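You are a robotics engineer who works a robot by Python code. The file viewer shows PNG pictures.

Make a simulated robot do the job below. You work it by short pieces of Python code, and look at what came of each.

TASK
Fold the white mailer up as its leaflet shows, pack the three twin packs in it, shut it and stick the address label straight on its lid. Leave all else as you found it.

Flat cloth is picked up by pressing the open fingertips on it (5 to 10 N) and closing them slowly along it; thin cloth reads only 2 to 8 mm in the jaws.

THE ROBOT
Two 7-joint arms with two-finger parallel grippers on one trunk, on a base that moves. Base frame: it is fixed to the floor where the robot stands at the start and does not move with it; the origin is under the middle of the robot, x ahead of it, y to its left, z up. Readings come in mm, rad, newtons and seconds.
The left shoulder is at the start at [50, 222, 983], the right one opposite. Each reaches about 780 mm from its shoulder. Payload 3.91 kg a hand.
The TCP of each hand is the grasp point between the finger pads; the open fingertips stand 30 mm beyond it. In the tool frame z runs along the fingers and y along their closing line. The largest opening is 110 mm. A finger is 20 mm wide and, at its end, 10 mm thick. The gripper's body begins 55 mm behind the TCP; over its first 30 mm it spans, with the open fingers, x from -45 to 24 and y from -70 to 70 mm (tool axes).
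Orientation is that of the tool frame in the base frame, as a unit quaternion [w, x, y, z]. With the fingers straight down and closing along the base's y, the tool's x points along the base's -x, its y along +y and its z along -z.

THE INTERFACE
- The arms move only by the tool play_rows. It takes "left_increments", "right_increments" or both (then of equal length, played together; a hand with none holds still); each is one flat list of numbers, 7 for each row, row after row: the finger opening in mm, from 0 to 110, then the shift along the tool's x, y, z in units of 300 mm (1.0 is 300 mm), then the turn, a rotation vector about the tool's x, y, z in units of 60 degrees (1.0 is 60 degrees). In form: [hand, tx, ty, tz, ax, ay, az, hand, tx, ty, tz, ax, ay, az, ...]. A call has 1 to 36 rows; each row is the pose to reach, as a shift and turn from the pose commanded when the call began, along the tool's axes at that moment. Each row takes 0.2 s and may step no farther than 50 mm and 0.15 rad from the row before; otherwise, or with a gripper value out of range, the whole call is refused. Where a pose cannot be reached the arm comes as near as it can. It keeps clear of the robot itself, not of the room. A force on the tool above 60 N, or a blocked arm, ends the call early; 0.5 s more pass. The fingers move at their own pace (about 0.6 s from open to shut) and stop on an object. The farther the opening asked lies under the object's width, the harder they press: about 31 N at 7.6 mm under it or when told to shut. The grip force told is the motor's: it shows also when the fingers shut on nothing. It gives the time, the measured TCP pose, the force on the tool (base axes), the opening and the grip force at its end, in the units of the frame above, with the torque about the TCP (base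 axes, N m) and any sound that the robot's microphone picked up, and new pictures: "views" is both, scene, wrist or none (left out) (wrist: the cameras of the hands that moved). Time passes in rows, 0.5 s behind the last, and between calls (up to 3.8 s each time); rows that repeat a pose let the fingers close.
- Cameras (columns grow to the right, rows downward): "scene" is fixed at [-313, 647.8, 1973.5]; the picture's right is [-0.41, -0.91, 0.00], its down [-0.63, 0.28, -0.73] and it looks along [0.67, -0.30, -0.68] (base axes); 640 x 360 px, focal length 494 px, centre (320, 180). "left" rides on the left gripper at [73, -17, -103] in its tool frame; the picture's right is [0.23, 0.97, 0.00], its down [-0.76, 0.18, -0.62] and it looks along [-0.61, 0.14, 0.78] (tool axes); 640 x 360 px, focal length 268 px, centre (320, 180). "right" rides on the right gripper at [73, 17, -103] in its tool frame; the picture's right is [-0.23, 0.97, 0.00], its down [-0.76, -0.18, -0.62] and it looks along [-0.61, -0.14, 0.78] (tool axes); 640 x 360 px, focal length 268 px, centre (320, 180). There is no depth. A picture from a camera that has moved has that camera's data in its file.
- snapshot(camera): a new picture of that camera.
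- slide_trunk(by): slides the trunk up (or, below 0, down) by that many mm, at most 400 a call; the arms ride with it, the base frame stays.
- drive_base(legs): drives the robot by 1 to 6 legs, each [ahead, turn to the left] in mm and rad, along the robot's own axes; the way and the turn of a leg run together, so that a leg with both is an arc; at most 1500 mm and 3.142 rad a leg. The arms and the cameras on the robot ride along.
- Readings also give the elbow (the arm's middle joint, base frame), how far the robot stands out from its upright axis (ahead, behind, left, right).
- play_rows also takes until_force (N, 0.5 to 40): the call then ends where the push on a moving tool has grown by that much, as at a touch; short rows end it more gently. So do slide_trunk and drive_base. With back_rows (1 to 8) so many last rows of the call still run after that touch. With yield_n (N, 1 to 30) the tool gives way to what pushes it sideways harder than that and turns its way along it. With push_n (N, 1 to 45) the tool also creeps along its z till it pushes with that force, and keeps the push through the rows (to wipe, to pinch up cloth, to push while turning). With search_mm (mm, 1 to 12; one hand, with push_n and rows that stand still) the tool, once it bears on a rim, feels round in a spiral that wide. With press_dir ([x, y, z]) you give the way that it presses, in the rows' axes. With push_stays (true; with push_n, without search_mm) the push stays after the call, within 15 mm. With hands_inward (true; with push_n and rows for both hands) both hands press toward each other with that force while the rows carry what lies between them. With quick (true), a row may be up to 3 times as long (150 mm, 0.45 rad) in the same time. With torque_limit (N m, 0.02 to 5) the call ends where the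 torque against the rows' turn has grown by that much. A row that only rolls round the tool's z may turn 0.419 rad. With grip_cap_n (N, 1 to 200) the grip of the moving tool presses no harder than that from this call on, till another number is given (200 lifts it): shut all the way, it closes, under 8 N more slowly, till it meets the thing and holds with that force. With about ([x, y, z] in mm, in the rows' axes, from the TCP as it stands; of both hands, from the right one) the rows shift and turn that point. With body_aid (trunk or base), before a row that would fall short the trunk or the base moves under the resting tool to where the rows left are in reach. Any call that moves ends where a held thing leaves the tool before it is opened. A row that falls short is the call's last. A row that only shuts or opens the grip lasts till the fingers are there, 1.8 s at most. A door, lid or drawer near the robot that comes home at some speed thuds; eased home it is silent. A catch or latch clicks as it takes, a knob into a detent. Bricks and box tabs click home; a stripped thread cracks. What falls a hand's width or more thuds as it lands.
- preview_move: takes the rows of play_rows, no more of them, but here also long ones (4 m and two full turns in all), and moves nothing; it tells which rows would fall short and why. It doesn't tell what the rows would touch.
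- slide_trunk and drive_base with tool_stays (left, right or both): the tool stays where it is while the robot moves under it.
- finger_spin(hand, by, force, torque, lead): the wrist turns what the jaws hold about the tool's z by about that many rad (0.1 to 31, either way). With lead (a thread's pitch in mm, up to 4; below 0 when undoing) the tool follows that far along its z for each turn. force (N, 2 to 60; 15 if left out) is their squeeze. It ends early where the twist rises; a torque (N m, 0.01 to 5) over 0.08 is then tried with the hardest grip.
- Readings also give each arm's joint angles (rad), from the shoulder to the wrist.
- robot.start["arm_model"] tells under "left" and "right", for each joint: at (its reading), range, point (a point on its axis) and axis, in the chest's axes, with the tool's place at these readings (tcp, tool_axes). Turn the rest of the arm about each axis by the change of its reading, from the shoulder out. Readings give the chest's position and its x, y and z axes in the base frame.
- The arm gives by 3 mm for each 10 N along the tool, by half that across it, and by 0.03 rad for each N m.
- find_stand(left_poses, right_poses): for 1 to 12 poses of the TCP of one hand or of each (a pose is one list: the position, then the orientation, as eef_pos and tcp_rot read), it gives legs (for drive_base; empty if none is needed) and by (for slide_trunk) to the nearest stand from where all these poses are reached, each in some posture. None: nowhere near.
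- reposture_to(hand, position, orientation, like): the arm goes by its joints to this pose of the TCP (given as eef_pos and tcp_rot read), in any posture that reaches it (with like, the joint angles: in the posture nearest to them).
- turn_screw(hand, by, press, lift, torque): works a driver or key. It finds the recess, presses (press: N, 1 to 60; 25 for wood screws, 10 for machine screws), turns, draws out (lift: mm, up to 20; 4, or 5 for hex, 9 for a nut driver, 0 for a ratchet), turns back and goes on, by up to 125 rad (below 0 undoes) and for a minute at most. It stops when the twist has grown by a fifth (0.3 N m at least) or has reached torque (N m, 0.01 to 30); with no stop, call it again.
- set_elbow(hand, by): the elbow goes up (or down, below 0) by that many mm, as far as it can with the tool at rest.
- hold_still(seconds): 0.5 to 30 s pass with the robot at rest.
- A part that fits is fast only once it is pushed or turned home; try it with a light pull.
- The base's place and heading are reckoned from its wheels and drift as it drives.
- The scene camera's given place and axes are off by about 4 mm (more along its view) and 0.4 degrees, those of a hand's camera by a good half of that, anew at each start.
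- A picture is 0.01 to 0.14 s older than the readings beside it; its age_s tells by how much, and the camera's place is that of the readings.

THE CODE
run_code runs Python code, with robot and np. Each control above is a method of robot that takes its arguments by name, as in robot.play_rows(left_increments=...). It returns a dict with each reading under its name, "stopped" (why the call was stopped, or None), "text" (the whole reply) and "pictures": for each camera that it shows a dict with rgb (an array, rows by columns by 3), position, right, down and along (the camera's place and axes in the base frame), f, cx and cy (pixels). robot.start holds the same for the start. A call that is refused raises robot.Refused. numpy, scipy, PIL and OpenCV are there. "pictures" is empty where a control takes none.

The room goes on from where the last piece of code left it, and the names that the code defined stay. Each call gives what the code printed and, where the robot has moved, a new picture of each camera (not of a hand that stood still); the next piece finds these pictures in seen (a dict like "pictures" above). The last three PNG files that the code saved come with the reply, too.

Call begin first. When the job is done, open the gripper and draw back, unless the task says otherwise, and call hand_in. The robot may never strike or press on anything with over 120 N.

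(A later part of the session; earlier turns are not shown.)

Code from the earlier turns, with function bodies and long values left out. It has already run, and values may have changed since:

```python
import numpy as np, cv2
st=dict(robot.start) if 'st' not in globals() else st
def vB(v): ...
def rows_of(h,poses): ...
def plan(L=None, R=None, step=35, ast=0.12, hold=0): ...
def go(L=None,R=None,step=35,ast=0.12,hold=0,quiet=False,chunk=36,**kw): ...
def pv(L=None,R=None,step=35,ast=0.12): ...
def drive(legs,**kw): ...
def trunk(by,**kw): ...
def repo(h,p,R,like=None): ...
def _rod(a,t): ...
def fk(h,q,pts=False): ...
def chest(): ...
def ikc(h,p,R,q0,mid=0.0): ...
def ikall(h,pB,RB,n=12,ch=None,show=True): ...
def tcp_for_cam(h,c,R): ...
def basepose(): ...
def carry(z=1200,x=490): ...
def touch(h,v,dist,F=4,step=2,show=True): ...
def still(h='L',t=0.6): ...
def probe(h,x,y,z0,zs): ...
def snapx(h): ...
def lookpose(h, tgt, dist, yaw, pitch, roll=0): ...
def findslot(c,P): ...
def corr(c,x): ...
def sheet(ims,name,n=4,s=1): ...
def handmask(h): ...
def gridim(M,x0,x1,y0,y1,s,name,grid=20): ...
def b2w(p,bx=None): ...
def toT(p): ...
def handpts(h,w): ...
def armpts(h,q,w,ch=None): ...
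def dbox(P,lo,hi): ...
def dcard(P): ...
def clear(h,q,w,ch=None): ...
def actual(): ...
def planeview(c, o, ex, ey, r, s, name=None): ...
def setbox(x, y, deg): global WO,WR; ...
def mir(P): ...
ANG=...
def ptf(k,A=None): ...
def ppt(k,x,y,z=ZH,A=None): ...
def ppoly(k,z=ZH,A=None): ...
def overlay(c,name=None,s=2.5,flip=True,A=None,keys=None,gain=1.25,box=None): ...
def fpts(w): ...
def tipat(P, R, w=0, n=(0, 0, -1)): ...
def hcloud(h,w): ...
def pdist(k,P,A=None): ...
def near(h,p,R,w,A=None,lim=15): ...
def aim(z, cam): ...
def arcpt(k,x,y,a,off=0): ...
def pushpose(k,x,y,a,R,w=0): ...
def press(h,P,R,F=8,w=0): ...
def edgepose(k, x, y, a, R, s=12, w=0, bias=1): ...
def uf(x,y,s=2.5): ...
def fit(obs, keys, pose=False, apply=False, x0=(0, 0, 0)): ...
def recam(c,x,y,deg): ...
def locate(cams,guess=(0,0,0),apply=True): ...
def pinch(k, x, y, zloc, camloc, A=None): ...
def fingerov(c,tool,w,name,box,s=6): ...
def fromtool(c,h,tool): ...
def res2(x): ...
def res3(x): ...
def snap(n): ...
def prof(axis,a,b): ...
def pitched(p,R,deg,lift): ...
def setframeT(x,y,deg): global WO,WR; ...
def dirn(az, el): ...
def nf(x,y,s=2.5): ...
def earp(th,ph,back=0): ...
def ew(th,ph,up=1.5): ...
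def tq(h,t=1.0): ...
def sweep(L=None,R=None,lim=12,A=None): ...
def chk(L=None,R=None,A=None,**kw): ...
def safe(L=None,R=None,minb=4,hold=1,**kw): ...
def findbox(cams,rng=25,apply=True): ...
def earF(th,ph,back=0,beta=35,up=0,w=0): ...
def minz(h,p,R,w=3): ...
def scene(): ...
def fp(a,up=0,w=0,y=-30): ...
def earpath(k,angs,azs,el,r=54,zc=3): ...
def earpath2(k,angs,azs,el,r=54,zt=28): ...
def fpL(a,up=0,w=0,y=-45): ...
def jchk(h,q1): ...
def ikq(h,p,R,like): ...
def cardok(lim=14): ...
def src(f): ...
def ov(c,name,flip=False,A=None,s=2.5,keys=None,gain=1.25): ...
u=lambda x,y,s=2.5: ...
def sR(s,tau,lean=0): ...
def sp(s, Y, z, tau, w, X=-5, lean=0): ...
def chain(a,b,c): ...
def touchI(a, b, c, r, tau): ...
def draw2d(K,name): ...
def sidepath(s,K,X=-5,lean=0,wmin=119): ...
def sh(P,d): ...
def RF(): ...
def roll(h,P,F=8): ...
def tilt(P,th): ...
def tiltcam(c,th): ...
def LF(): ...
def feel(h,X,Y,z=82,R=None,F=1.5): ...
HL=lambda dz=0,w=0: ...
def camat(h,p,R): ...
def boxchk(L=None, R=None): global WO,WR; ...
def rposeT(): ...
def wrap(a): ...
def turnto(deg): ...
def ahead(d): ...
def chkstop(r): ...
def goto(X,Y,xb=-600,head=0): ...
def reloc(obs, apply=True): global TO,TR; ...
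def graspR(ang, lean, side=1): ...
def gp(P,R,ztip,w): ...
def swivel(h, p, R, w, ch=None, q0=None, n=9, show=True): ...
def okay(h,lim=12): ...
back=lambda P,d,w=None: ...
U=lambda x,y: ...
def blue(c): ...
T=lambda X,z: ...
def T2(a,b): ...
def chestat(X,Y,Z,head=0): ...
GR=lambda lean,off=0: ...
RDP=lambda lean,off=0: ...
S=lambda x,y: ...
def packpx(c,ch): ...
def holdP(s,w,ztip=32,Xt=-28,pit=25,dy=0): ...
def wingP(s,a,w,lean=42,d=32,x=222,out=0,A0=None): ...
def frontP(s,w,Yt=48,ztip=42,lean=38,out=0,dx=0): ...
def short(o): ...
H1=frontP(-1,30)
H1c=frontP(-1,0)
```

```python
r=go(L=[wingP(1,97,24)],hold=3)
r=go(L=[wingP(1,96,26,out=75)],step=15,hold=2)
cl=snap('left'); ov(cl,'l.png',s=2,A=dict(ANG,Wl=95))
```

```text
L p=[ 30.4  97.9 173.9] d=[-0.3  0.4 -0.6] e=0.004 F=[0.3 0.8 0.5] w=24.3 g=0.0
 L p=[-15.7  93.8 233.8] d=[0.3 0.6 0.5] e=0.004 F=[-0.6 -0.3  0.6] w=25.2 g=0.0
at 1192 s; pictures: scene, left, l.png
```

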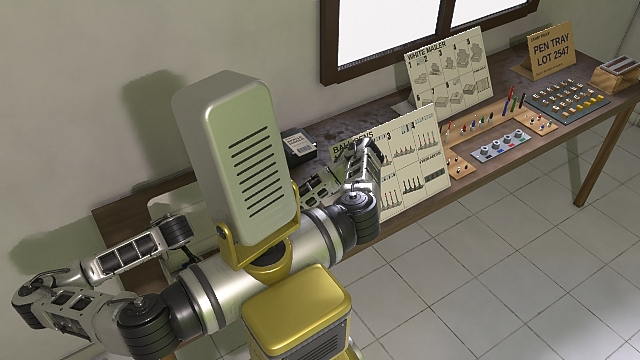

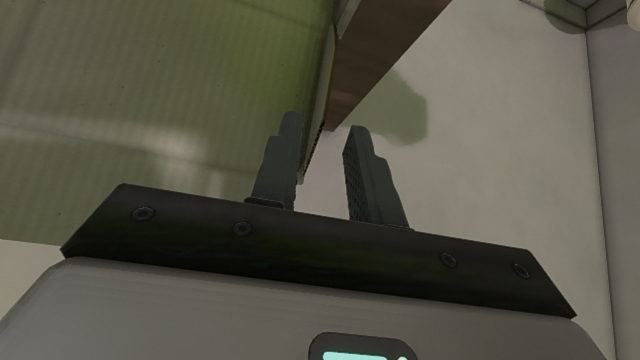

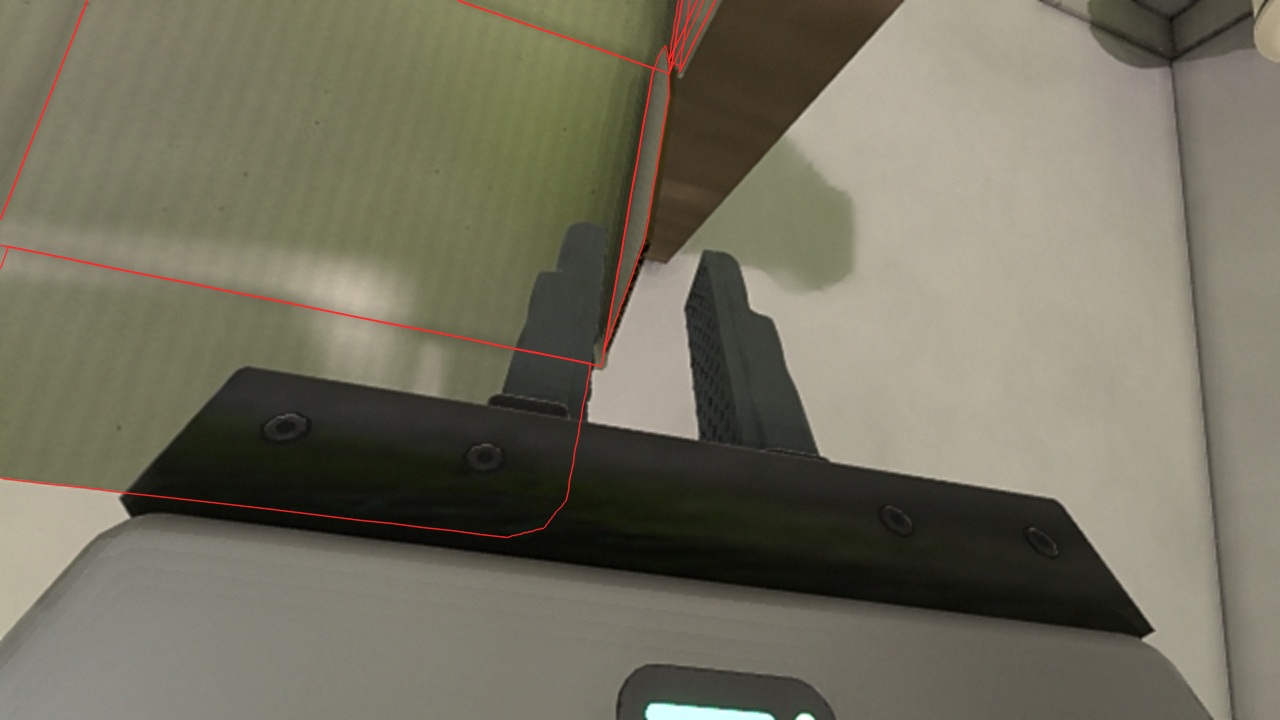

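```python
ANG['Wl']=95
r=go(R=[frontP(-1,30)],hold=3)
r=go(R=[frontP(-1,34,out=85)],step=15,hold=1)
H2=frontP(1,30)
r=safe(L=[sh(frontP(1,36,out=110),[10,0,30]),frontP(1,36,out=75)],R=[sh(wingP(-1,0,40,out=90),[-70,0,0]),wingP(-1,0,40,out=75)],hold=2)
ov(snap('left'),'l.png',s=2); ov(snap('right'),'r.png',s=2)
```

```text
R p=[-77.3 -65.5  67.5] d=[-0.4  0.7  0.3] e=0.004 F=[0.1 0.4 0.1] w=29.8 g=0.1
 R p=[ -79.5 -117.5  134.2] d=[0.  0.9 0.1] e=0.004 F=[-0.1  0.1 -0.8] w=33.7 g=0.1
17 rows {'Lmg': (0.08, 4), 'Rmg': (0.35, 0), 'Rcard': (58.0, 14)}
  q L [1.08, 1.07, -1.59, 2.1, 1.55, -0.74, -0.76]
  q R [1.36, 0.96, -1.49, 1.47, 2.16, -1.18, -1.18]
  box: {}
 L p=[-80.2 110.7 126.6] d=[-0.6 -1.4  0.3] e=0.004 F=[ 0.5 -0.4  0.3] w=36.2 g=0.1
 R p=[  85.3 -208.2  228.2] d=[-0.  -1.5  0.3] e=0.003 F=[ 0.3  0.1 -0.4] w=40.3 g=0.0
at 1198 s; pictures: scene, right, left, l.png, r.png
```

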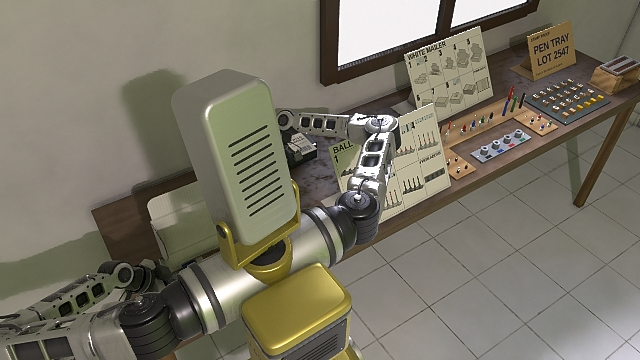

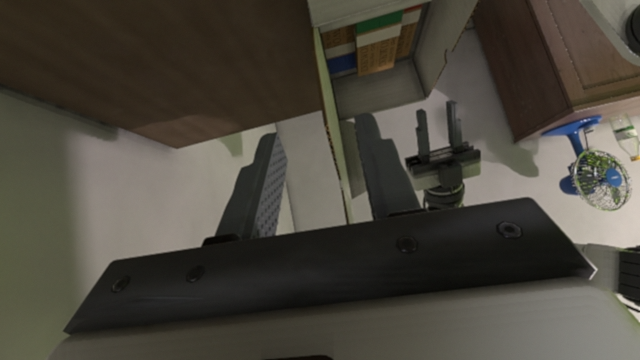

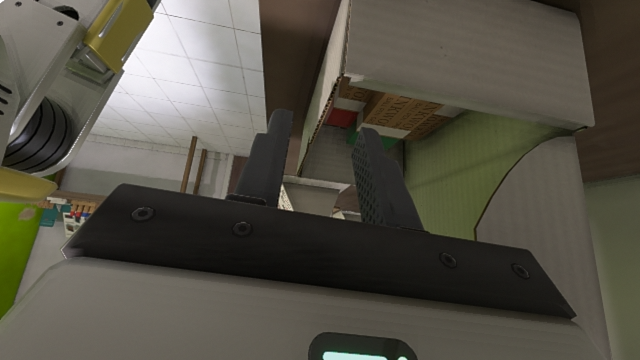

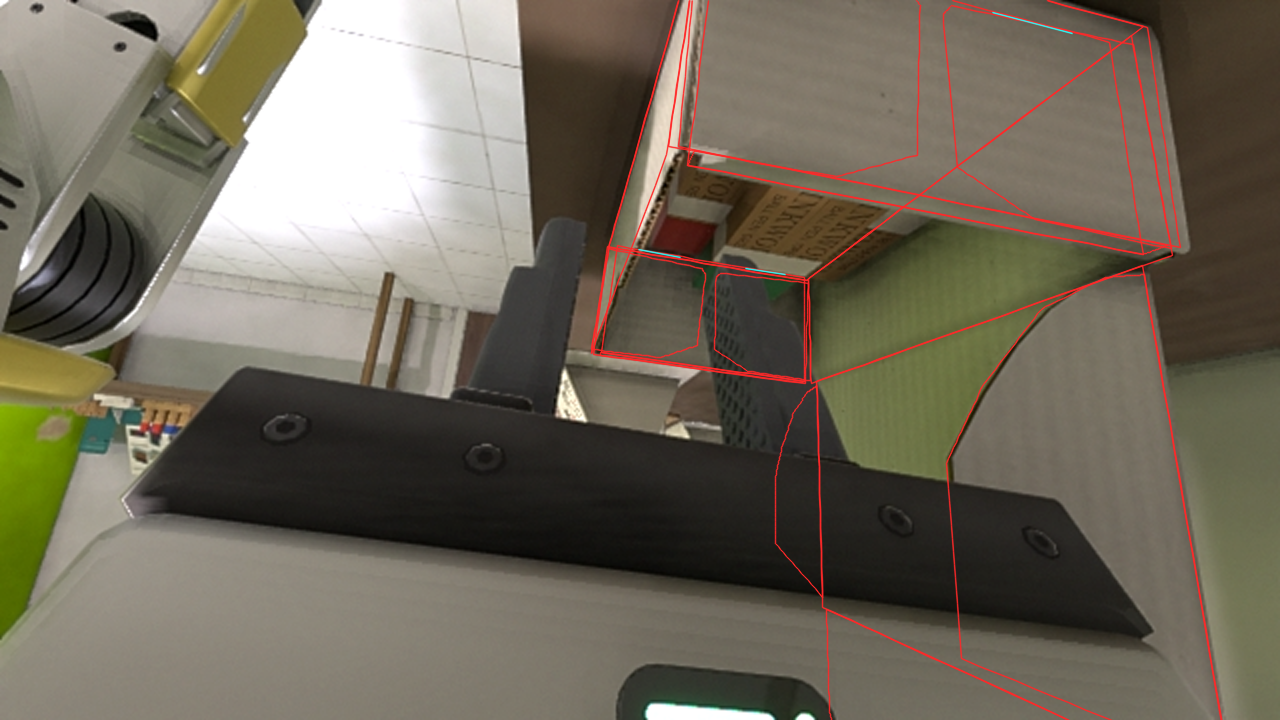

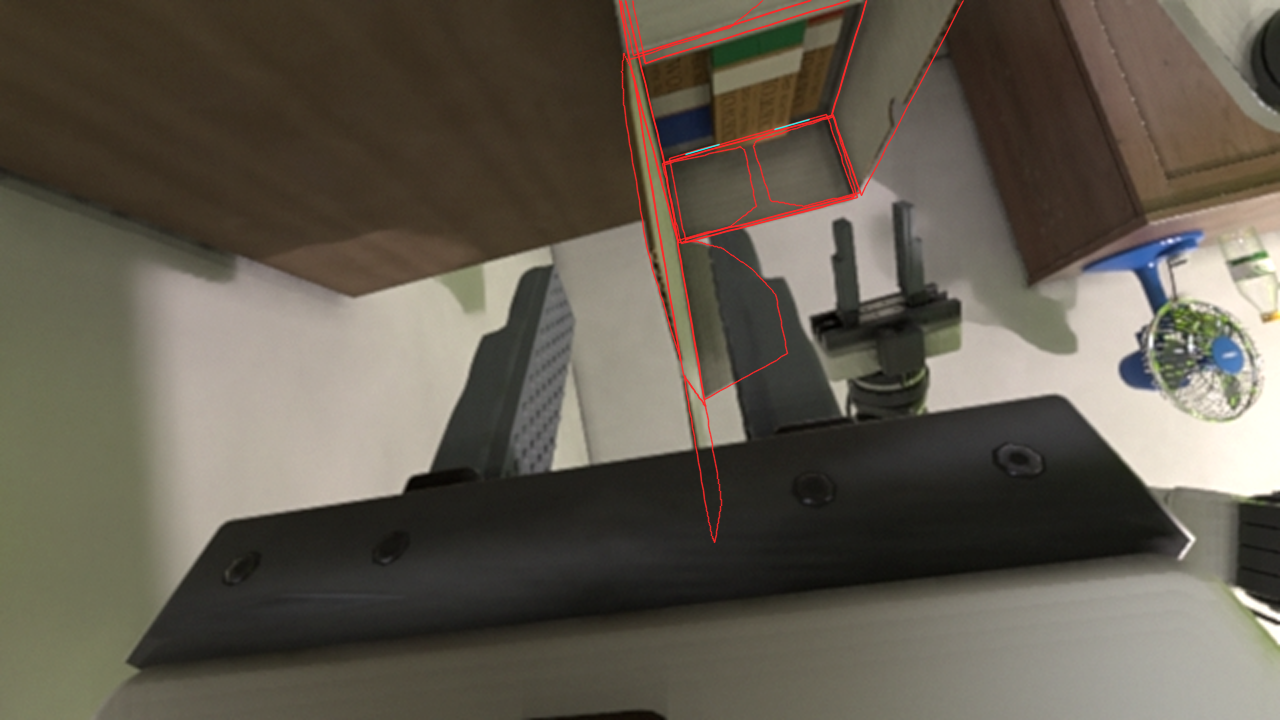

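```python
actual()
o=chk(R=[wingP(-1,0,40)]+[wingP(-1,a,0) for a in range(0,131,10)],L=[H2]*15); print(short(o), o['Rcard'])
pv(R=[wingP(-1,0,40)]+[wingP(-1,a,0) for a in range(0,131,10)],L=[H2]*15)
for a in (0,30,60,95,130):
    print(a); P=wingP(-1,a,3); _=swivel('R',*P,n=5)
```

```text
L {'tableF': 96} [1.203, 1.059, -1.751, 2.093, 1.583, -0.665, -0.766] elbow [-269.4  562.9  375.3]
R {'card': 67} [1.555, 0.948, -1.78, 1.468, 2.318, -1.079, -1.271] elbow [-199.1 -362.6  432.3]
30 rows {'Lmg': (0.46, 0), 'LtableF': (36.0, 2), 'Rmg': (0.03, 28), 'LR': (41.0, 29)}
  q L [0.84, 0.87, -1.49, 1.95, 1.33, -0.72, -0.68]
  q R [1.21, 0.21, -1.57, 1.71, 0.65, -1.98, 2.11]
  box: {'R Wr:f': (-2, 0.15), 'R lid:f': (11, 1.0), 'R T:BODY': (12, 1.0)}
{'Lik': (-0.0, 29), 'Lmg': (0.46, 0), 'LtableF': (36.0, 2), 'Rik': (-0.0, 29), 'Rmg': (0.03, 28), 'LR': (41.0, 29), 'box': {'R Wr:f': (-2, 0.15), 'R lid:f': (11, 1.0), 'R T:BODY': (12, 1.0)}} (77.0, 3)
30 rows: every row is in reach
0
  el [-153. -306.  478.] mg 0.03 {} [1.79, 0.68, -2.38, 1.46, 2.83, -0.74, -1.58]
  el [-157. -314.  465.] mg 0.15 {} [1.74, 0.72, -2.28, 1.46, 2.71, -0.77, -1.5]
  el [-176. -336.  405.] mg 0.60 {'card': 79} [1.43, 0.83, -1.78, 1.46, 2.26, -0.92, -1.24]
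  el [-193. -335.  346.] mg 0.89 {'card': 67} [1.1, 0.82, -1.28, 1.46, 1.94, -1.12, -1.1]
  el [-208. -309.  283.] mg 0.63 {'card': 68} [0.8, 0.69, -0.78, 1.46, 1.63, -1.37, -1.04]
30
  el [-175. -325.  509.] mg 0.03 {} [1.96, 0.75, -2.54, 1.89, 2.13, -0.15, -0.47]
  el [-189. -349.  473.] mg 0.26 {} [1.81, 0.87, -2.3, 1.89, 1.75, -0.3, -0.2]
  el [-212. -370.  409.] mg 0.62 {} [1.43, 0.99, -1.8, 1.89, 1.53, -0.56, -0.16]
  el [-232. -370.  351.] mg 0.62 {} [1.03, 0.99, -1.3, 1.89, 1.41, -0.79, -0.19]
  el [-253. -348.  284.] mg 0.62 {} [0.65, 0.86, -0.8, 1.89, 1.27, -1.05, -0.27]
60
  el [-154. -289.  525.] mg 0.03 {} [1.98, 0.61, -2.54, 2.15, 0.41, -0.59, 1.79]
  el [-167. -324.  479.] mg 0.26 {} [1.81, 0.76, -2.3, 2.15, 0.56, -0.69, 1.47]
  el [-195. -353.  398.] mg 0.37 {} [1.39, 0.91, -1.8, 2.15, 0.66, -0.88, 1.09]
  el [-223. -354.  328.] mg 0.37 {} [0.95, 0.91, -1.3, 2.15, 0.67, -1.05, 0.83]
  el [-261. -323.  249.] mg 0.37 {} [0.54, 0.74, -0.8, 2.15, 0.62, -1.25, 0.54]
95
  el [-125. -142.  564.] mg 0.03 {} [2.06, 0.09, -2.54, 2.1, 0.83, -0.97, 2.45]
  el [-125. -142.  564.] mg 0.03 {} [2.06, 0.09, -2.54, 2.1, 0.83, -0.97, 2.45]
  el [-118. -244.  447.] mg 0.42 {} [1.64, 0.46, -2.07, 2.1, 0.7, -1.37, 2.0]
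  el [-151. -272.  335.] mg 0.40 {} [1.16, 0.57, -1.57, 2.1, 0.49, -1.61, 1.64]
  el [-210. -247.  233.] mg 0.25 {} [0.69, 0.46, -1.07, 2.1, 0.2, -1.76, 1.23]
130
  el [-268.  -64.  179.] mg 0.03 {} [0.41, -0.19, -0.68, 1.71, 2.51, 1.98, -2.04]
  el [-268.  -63.  179.] mg 0.03 {} [0.41, -0.19, -0.67, 1.71, 2.5, 1.98, -2.04]
  el [-269.  -61.  179.] mg 0.03 {} [0.41, -0.2, -0.67, 1.71, 2.49, 1.98, -2.05]
  el [-305.  -16.  181.] mg 0.03 {} [0.29, -0.37, -0.51, 1.71, 2.26, 1.83, -2.21]
  el [-305.  -16.  181.] mg 0.03 {} [0.29, -0.37, -0.51, 1.71, 2.26, 1.83, -2.21]
at 1198 s; pictures: scene
```

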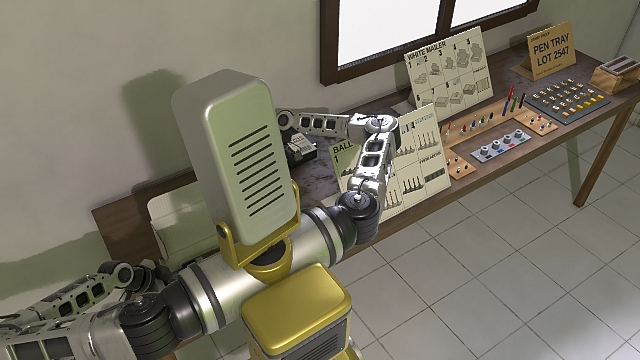

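```python
r=go(L=[H2],step=12,hold=2,until_force=5)
assert not r['stopped']
r=go(L=[frontP(1,0)],hold=4)
r=go(R=[wingP(-1,0,30)],step=12,hold=2,until_force=4); assert not r['stopped']; okay('R',20)
r=go(R=[wingP(-1,0,0)],hold=4); tq('R',0.5)
for a0,a1 in ((0,30),(30,60)):
    r=go(R=[wingP(-1,a,0) for a in range(a0+5,a1+1,5)],step=12,ast=0.09,hold=1); okay('R',20); print('   L',vB(st['left_contact_force']),vB(st['left_ft_torque']))
    if np.linalg.norm(st['right_contact_force'])>8: raise RuntimeError('force')
ov(snap('right'),'r.png',s=2,A=dict(ANG,Wr=60))
```

```text
L p=[-76.8  65.3  68.5] d=[-0.  -0.8  1. ] e=0.003 F=[ 0.8 -0.3 -0.5] w=29.7 g=0.0
 L p=[-76.2  67.1  66.3] d=[ 0.4  0.4 -0.5] e=0.003 F=[-1.2 -0.2  0.1] w=2.3 g=30.6
 R p=[  82.2 -156.8  173.8] d=[-0.1 -0.7  1.2] e=0.001 F=[ 0.5  0.3 -0.4] w=30.3 g=0.1
  clear {} el [-175. -334.  406.]
 R p=[  82.7 -156.5  173.8] d=[ 0.2 -0.7  1.7] e=0.003 F=[-0.1 -1.2  2.6] w=2.1 g=30.9
t 1208.3 F [-0.3 -2.3  3.4] T [-0.014, 0.042, 0.04]
 R p=[  54.9 -149.3  173.8] d=[-1.5 -0.5  0.4] e=0.003 F=[ 0.1 -2.4  2.3] w=2.2 g=31.0
  clear {} el [-195. -355.  459.]
   L [0.2 1.6 0. ] [-0.1 -0.  -0. ]
 R p=[  36.2 -129.5  174.5] d=[-1.2  0.2  0.1] e=0.012 F=[ 0.1 -1.4  1.6] w=2.2 g=30.8
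  clear {} el [-192. -351.  415.]
   L [-0.4  0.5 -0.4] [ 0. -0. -0.]
at 1212 s; pictures: scene, right, left, r.png
```

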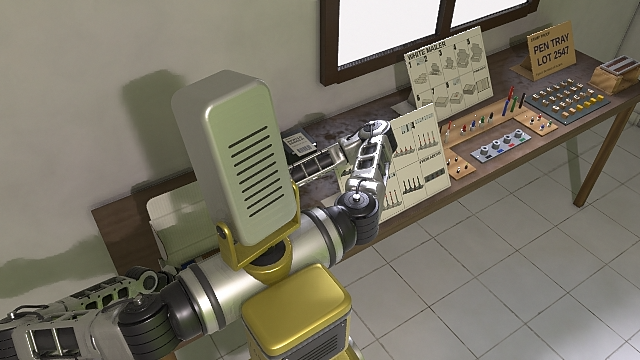

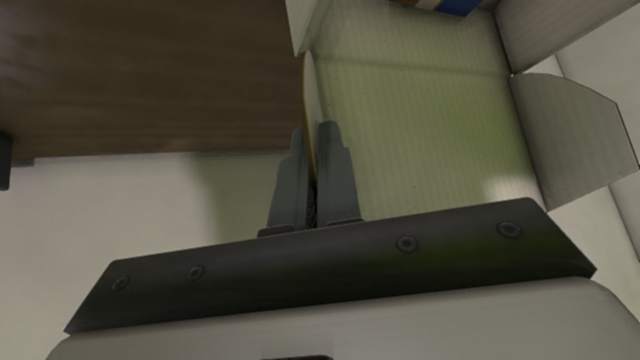

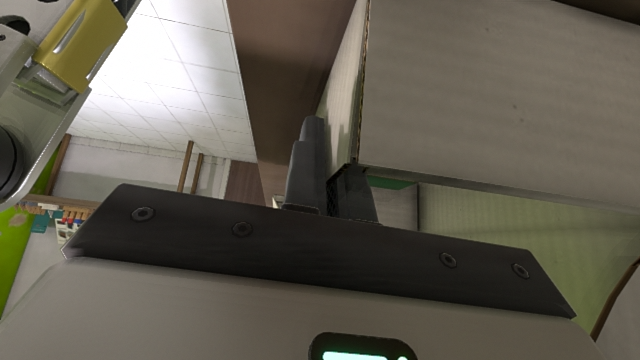

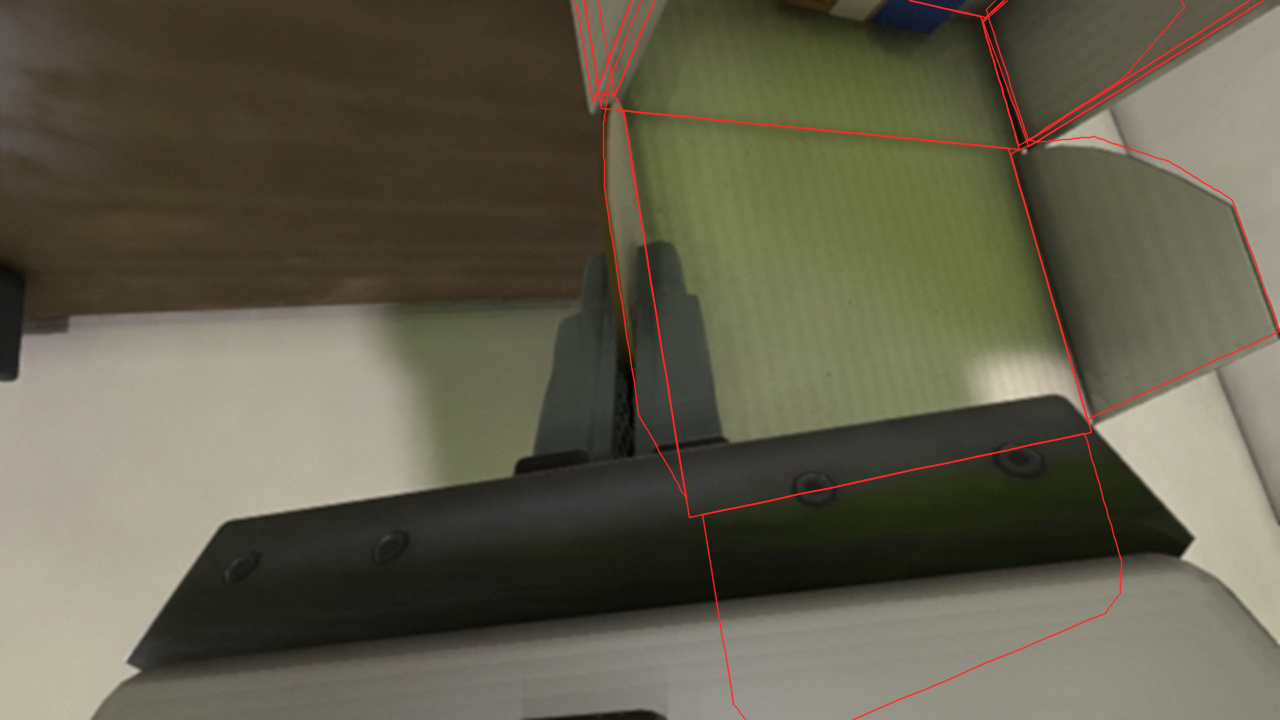

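```python
for a0,a1 in ((60,95),(95,120)):
    r=go(R=[wingP(-1,a,0) for a in range(a0+5,a1+1,5)],step=12,ast=0.09,hold=1); okay('R',20); print('   L',vB(st['left_contact_force']),vB(st['left_ft_torque']), 'TR',vB(st['right_ft_torque']))
    if np.linalg.norm(st['right_contact_force'])>8: raise RuntimeError('force')
actual()
r=go(R=[wingP(-1,a,0) for a in (124,128,131)],step=12,ast=0.09,hold=2); tq('R',2.0); actual()
r=go(R=[wingP(-1,a,0) for a in (125,120,115,110,105,100,97)],step=12,ast=0.09,hold=2); tq('R',0.5)
r=go(R=[wingP(-1,97,24)],hold=3)
r=go(R=[wingP(-1,96,26,out=75)],step=15,hold=2)
cr=snap('right'); ov(cr,'r.png',s=2,A=dict(ANG,Wr=95))
```

```text
R p=[ 28.6 -98.8 175.1] d=[-2.1  0.4  0.3] e=0.014 F=[ 0.1 -0.8  3.5] w=2.4 g=31.1
  clear {} el [-133. -265.  382.]
   L [-0.4 -0.6  0. ] [-0.1 -0.  -0. ] TR [-0.1 -0.1  0. ]
 R p=[ 36.3 -77.5 175.5] d=[-1.1  0.1  1.1] e=0.011 F=[ 0.7 -0.3  5.2] w=2.4 g=30.6
  clear {} el [-113. -193.  362.]
   L [-0.7  0.7 -0.1] [-0.  0. -0.] TR [-0.2 -0.3  0.1]
L {'tableF': 37, 'table': 75} [1.107, 0.857, -1.805, 1.95, 1.4, -0.559, -0.627] elbow [-232.4  525.3  339.1]
R {} [1.321, 0.298, -1.7, 1.855, 0.703, -1.845, 2.096] elbow [-112.6 -193.5  362.1]
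 R p=[ 41.5 -69.8 173.5] d=[-1.7 -0.3 -0.6] e=0.010 F=[ 0.9 -2.4  4.9] w=2.4 g=30.7
t 1217.9 F [ 0.8 -1.1  4.8] T [-0.13, -0.274, 0.08]
L {'tableF': 37, 'table': 75} [1.103, 0.853, -1.806, 1.946, 1.4, -0.557, -0.628] elbow [-233.1  522.2  337.4]
R {} [1.332, 0.201, -1.702, 1.71, 0.785, -1.909, 2.227] elbow [-105.2 -167.6  364.1]
 R p=[ 28.5 -97.1 175.3] d=[-2.3  0.2  0.5] e=0.009 F=[ 0.2 -0.3  2.9] w=2.4 g=30.9
t 1220.5 F [-0.5 -1.2  3.2] T [-0.031, -0.147, -0.05]
 R p=[ 30.2 -96.8 173.3] d=[-0.5  0.4 -1. ] e=0.003 F=[-0.7 -0.5  1. ] w=24.2 g=0.1
 R p=[-15.7 -93.2 233.2] d=[ 0.4 -0.1  0.1] e=0.003 F=[-0.5 -0.2 -0.6] w=25.2 g=0.1
at 1223 s; pictures: scene, right, r.png
```

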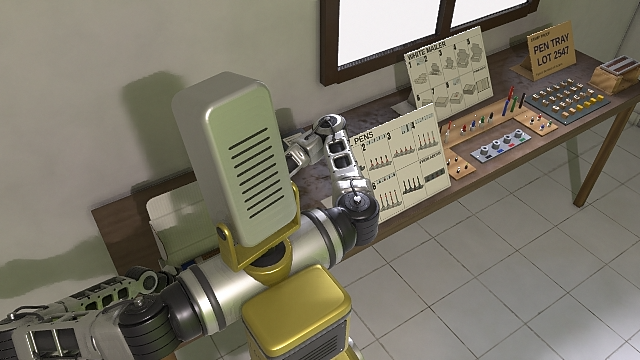

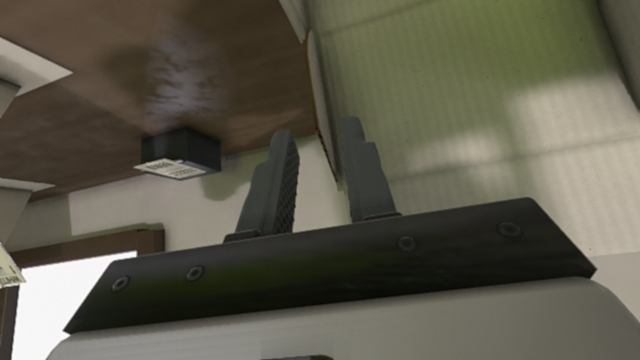

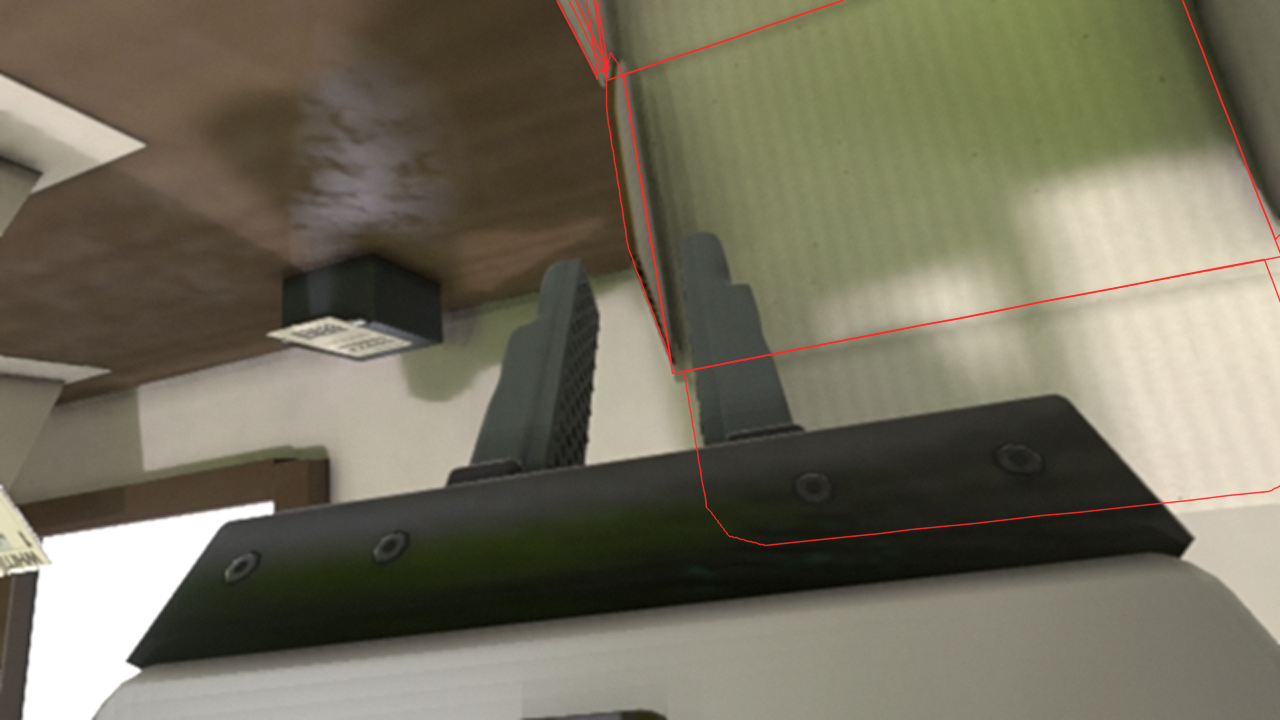

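```python
ANG['Wr']=95
def tuckP(s,a,w,lean=30,d=36,Y=45,out=0,lid=None):
    A=dict(ANG); A['T']=a
    if lid is not None: A['lid']=lid
    l=np.radians(lean); z=np.array([-np.cos(l),-s*np.sin(l),0]); t=np.array([295+d,s*Y,0])-(30+out)*z
    p,R=pinch('T',t[0],t[1],z,[-np.sin(l),s*np.cos(l),0],A); return (p,R,w)
for a in (0,50,90,106):
    P=tuckP(-1,a,0); A=dict(ANG,T=a); print(a,P[0].round(),P[1][:,2].round(2),near('R',P[0],P[1],3,A,lim=30))
for lean in (30,45):
    T0=tuckP(-1,0,40,out=70,lean=lean)
    path=[sh(T0,[-110,-20,10]),T0,tuckP(-1,0,30,lean=lean)]+[tuckP(-1,a,0,lean=lean) for a in range(0,107,8)]+[tuckP(-1,106,0,lean=lean)]
    o=chk(R=path); print(short(o)); pv(R=path)
```

```text
0 [ 88. -60. 285.] [-0.1  0.5 -0.9] {'lid:f': 30, 'T:f': 0}
50 [ 40. -60. 265.] [ 0.6  0.5 -0.6] {'lid:f': 30, 'T:f': 0}
90 [ 23. -60. 226.] [ 0.9  0.5 -0.1] {'lid:f': 29, 'T:f': 0, 'Wr:f': 22, 'Wr:BODY': 28}
106 [ 25. -60. 209.] [0.8 0.5 0.2] {'lid:f': 25, 'T:f': 0, 'Wr:f': 14, 'Wr:BODY': 13}
49 rows {'Rmg': (0.13, 3)}
  q R [0.66, 0.75, -1.52, 2.0, -1.3, -0.93, 0.34]
  box: {'R T:f': (-1, 0.58)}
{'Rik': (-0.0, 48), 'Rmg': (0.13, 3), 'box': {'R T:f': (-1, 0.58)}}
36 rows: every row is in reach
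48 rows {'Rmg': (0.08, 3)}
  q R [0.0, 0.51, -0.54, 1.96, -0.66, 0.13, -0.62]
  box: {'R T:f': (-1, 0.58), 'R Wr:f': (-1, 0.98), 'R Wr:BODY': (10, 1.0)}
{'Rik': (-0.0, 47), 'Rmg': (0.08, 3), 'box': {'R T:f': (-1, 0.58), 'R Wr:f': (-1, 0.98), 'R Wr:BODY': (10, 1.0)}}
36 rows: every row is in reach
at 1223 s; pictures: scene
```

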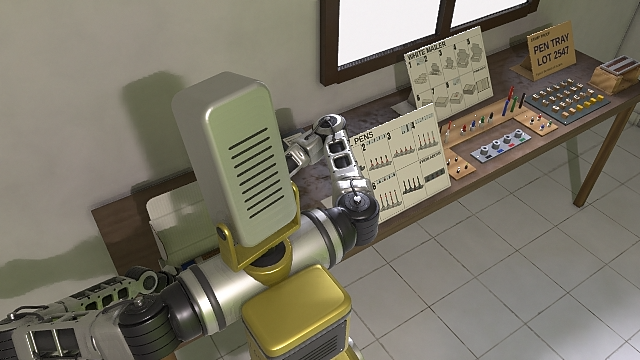

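```python
tk=dict(lean=30,d=38,Y=35)
T0=tuckP(-1,0,44,out=70,**tk)
r=safe(R=[sh(T0,[-110,-20,10]),T0],hold=2); actual()
cr=snap('right'); ov(cr,'r.png',s=2)
```

```text
19 rows {'Rmg': (0.13, 3)}
  q R [1.64, 0.61, -1.42, 1.45, 1.97, -1.39, -0.67]
  box: {}
 R p=[ 91.7 -86.4 348. ] d=[ 0.1 -1.   0.6] e=0.002 F=[1.1 0.2 0.4] w=44.2 g=0.1
L {'tableF': 37, 'table': 75} [1.096, 0.852, -1.803, 1.939, 1.398, -0.553, -0.632] elbow [-235.1  524.5  339. ]
R {} [1.705, 0.618, -1.536, 1.456, 2.04, -1.323, -0.702] elbow [-137.5 -285.3  475.9]
at 1228 s; pictures: scene, right, r.png
```

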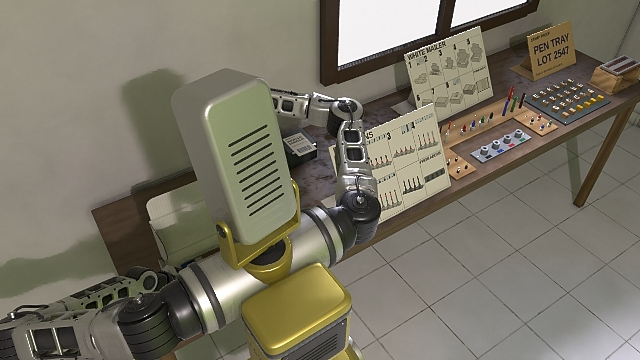

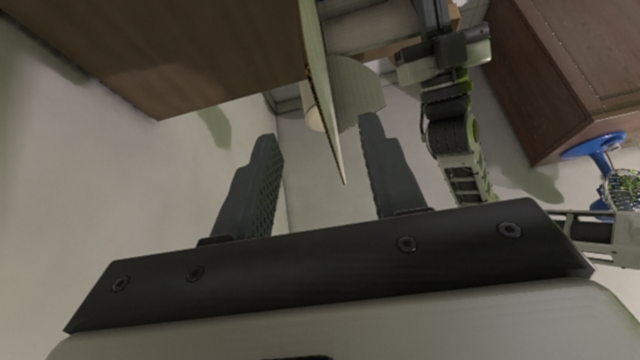

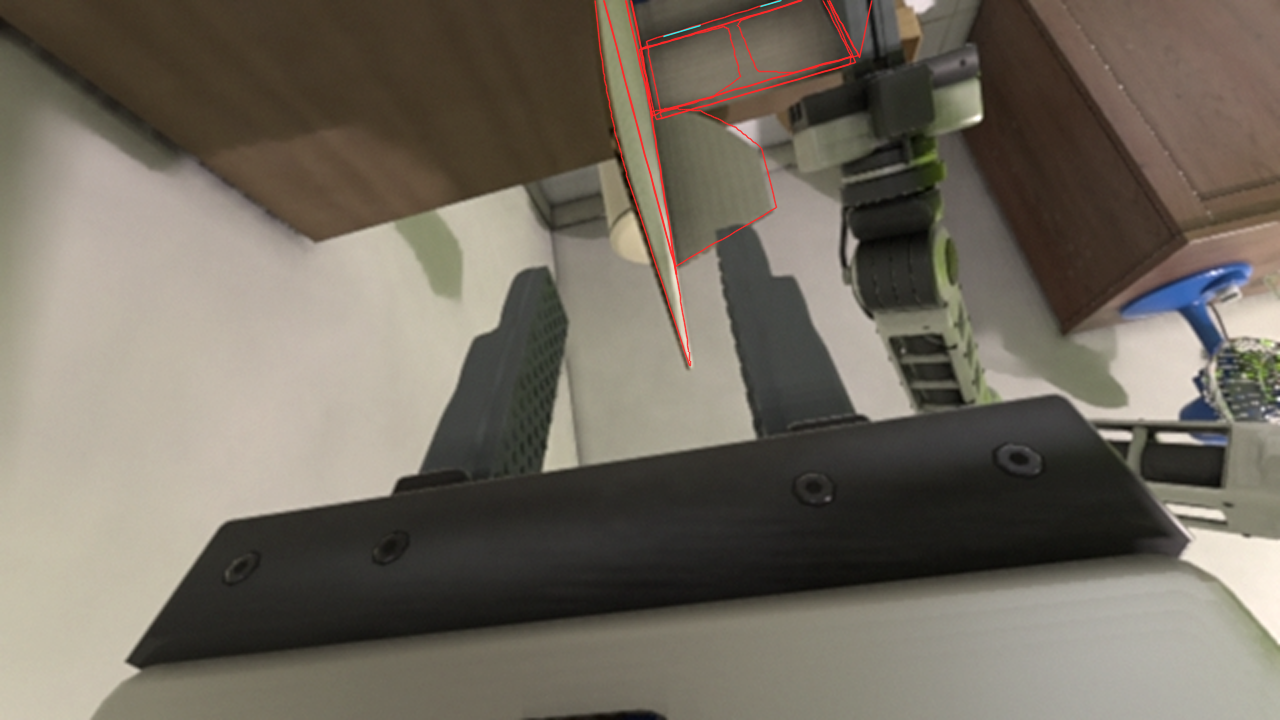

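```python
r=go(R=[tuckP(-1,0,30,**tk)],step=12,hold=2,until_force=4); assert not r['stopped']
r=go(R=[tuckP(-1,0,0,**tk)],hold=4); tq('R',0.5)
for a0,a1 in ((0,25),(25,50),(50,75)):
    r=go(R=[tuckP(-1,a,0,**tk) for a in range(a0+5,a1+1,5)],step=12,ast=0.09,hold=2); okay('R',20); print('   L',vB(st['left_contact_force']),vB(st['left_ft_torque']),'TR',np.round(vB(st['right_ft_torque']),2).tolist())
    if np.linalg.norm(st['right_contact_force'])>7: raise RuntimeError('force')
ov(snap('right'),'r.png',s=2,A=dict(ANG,T=75))
```

```text
R p=[ 87.7 -50.  287.6] d=[-0.5 -0.   0.7] e=0.002 F=[-0.9 -0.4 -0.4] w=29.8 g=0.1
 R p=[ 88.2 -49.4 287.6] d=[-0.2  0.6  1. ] e=0.004 F=[0.6 0.9 3.7] w=2.2 g=31.2
t 1233.0 F [-0.4  0.3  2.5] T [-0.008, 0.011, 0.0]
 R p=[ 59.2 -50.5 285.1] d=[-1.9 -0.5  3.1] e=0.010 F=[-1.9 -0.1  5.8] w=2.2 g=31.0
  clear {} el [-151. -302.  461.]
   L [ 1.6 -0.   0.1] [-0.1  0.   0.1] TR [-0.04, 0.24, 0.04]
 R p=[ 39.1 -49.4 268.1] d=[0.8 0.6 1.8] e=0.007 F=[-1.6  0.7  6.1] w=2.2 g=31.0
  clear {} el [-162. -323.  425.]
   L [ 2.  -0.8 -0.4] [-0.1  0.   0. ] TR [-0.08, 0.01, -0.02]
 R p=[ 23.  -50.5 243.7] d=[-1.2 -0.5  1.2] e=0.004 F=[-1. -1.  4.] w=2.2 g=31.3
  clear {} el [-182. -325.  352.]
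   L [ 0.9 -1.  -0.1] [-0.1 -0.   0. ] TR [-0.04, -0.04, 0.0]
at 1238 s; pictures: scene, right, r.png
```

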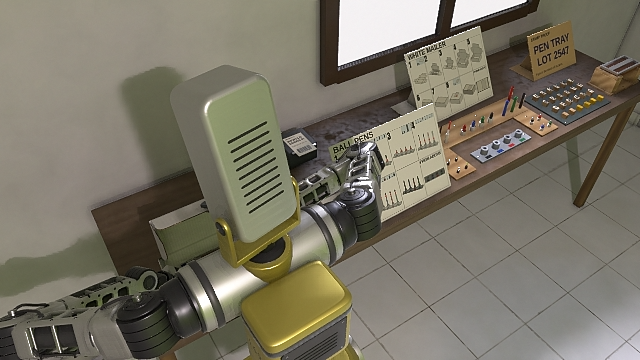

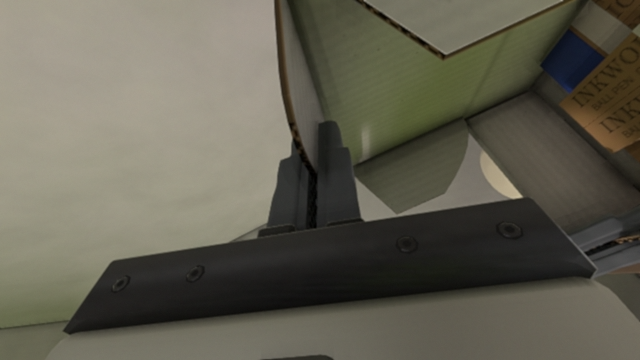

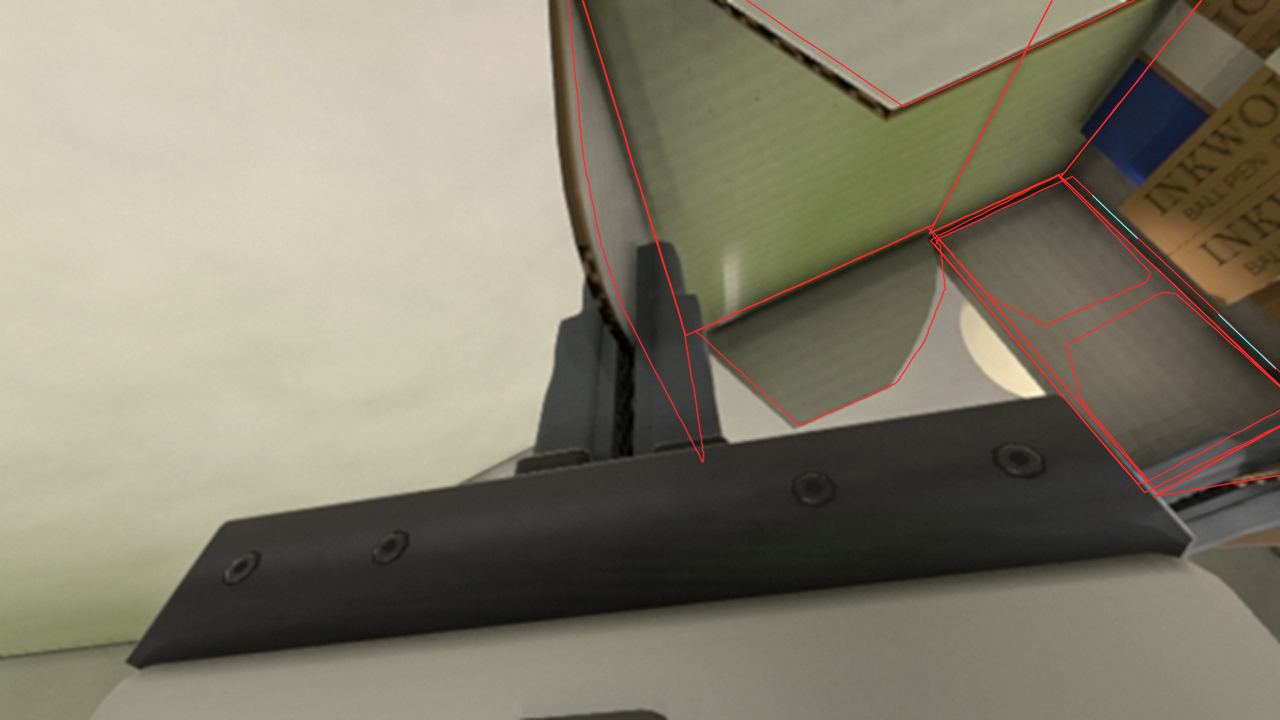

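```python
up=[0,0,2.2]
r=go(R=[sh(tuckP(-1,a,0,**tk),up) for a in (80,85,90,95,100,105)],step=12,ast=0.09,hold=2); okay('R',20); print('   L',vB(st['left_contact_force']),'TR',np.round(vB(st['right_ft_torque']),2).tolist())
ov(snap('right'),'r.png',s=2,A=dict(ANG,T=105))
r=go(R=[sh(tuckP(-1,a,0,**tk),up) for a in (100,95,90,85,80,75,71)],step=12,ast=0.09,hold=2); tq('R',0.5)
r=go(R=[sh(tuckP(-1,71,30,**tk),up)],hold=3)
r=go(R=[sh(tuckP(-1,71,34,out=70,**tk),up)],step=15,hold=2); actual()
cr=snap('right'); ov(cr,'r2.png',s=2,A=dict(ANG,T=70))
```

```text
R p=[ 21.3 -49.6 211. ] d=[-0.8  0.3 -0.4] e=0.005 F=[-0.9  1.4  0.3] w=2.2 g=30.9
  clear {} el [-196. -304.  298.]
   L [ 0.4 -2.   0.8] TR [-0.07, 0.14, 0.0]
 R p=[ 25.7 -49.6 247.5] d=[-0.1  0.4 -1.4] e=0.006 F=[-0.   2.   2.7] w=2.2 g=31.0
t 1241.6 F [-0.8  1.5  2.1] T [0.024, -0.115, -0.04]
 R p=[ 25.9 -49.8 247.6] d=[ 0.1  0.1 -0.9] e=0.005 F=[ 0.3 -1.2  0.6] w=30.3 g=0.1
  !! right hand out of reach, approached as far as the arm can: row 5 (row 5: joint 4 at its end (1 is at the shoulder); short by 9.0 mm and 0.0 rad)
 R p=[-23.3 -80.1 267.5] d=[0. 0. 0.] e=0.000 F=[-0.9 -0.4  0.1] w=34.1 g=0.0
L {'tableF': 37, 'table': 75} [1.098, 0.85, -1.81, 1.936, 1.398, -0.548, -0.632] elbow [-233.   523.1  339.4]
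R {} [1.223, 0.934, -1.787, 2.512, -0.211, -1.094, 0.162] elbow [-208.7 -358.1  371.8]
at 1244 s; pictures: scene, right, r.png, r2.png
```

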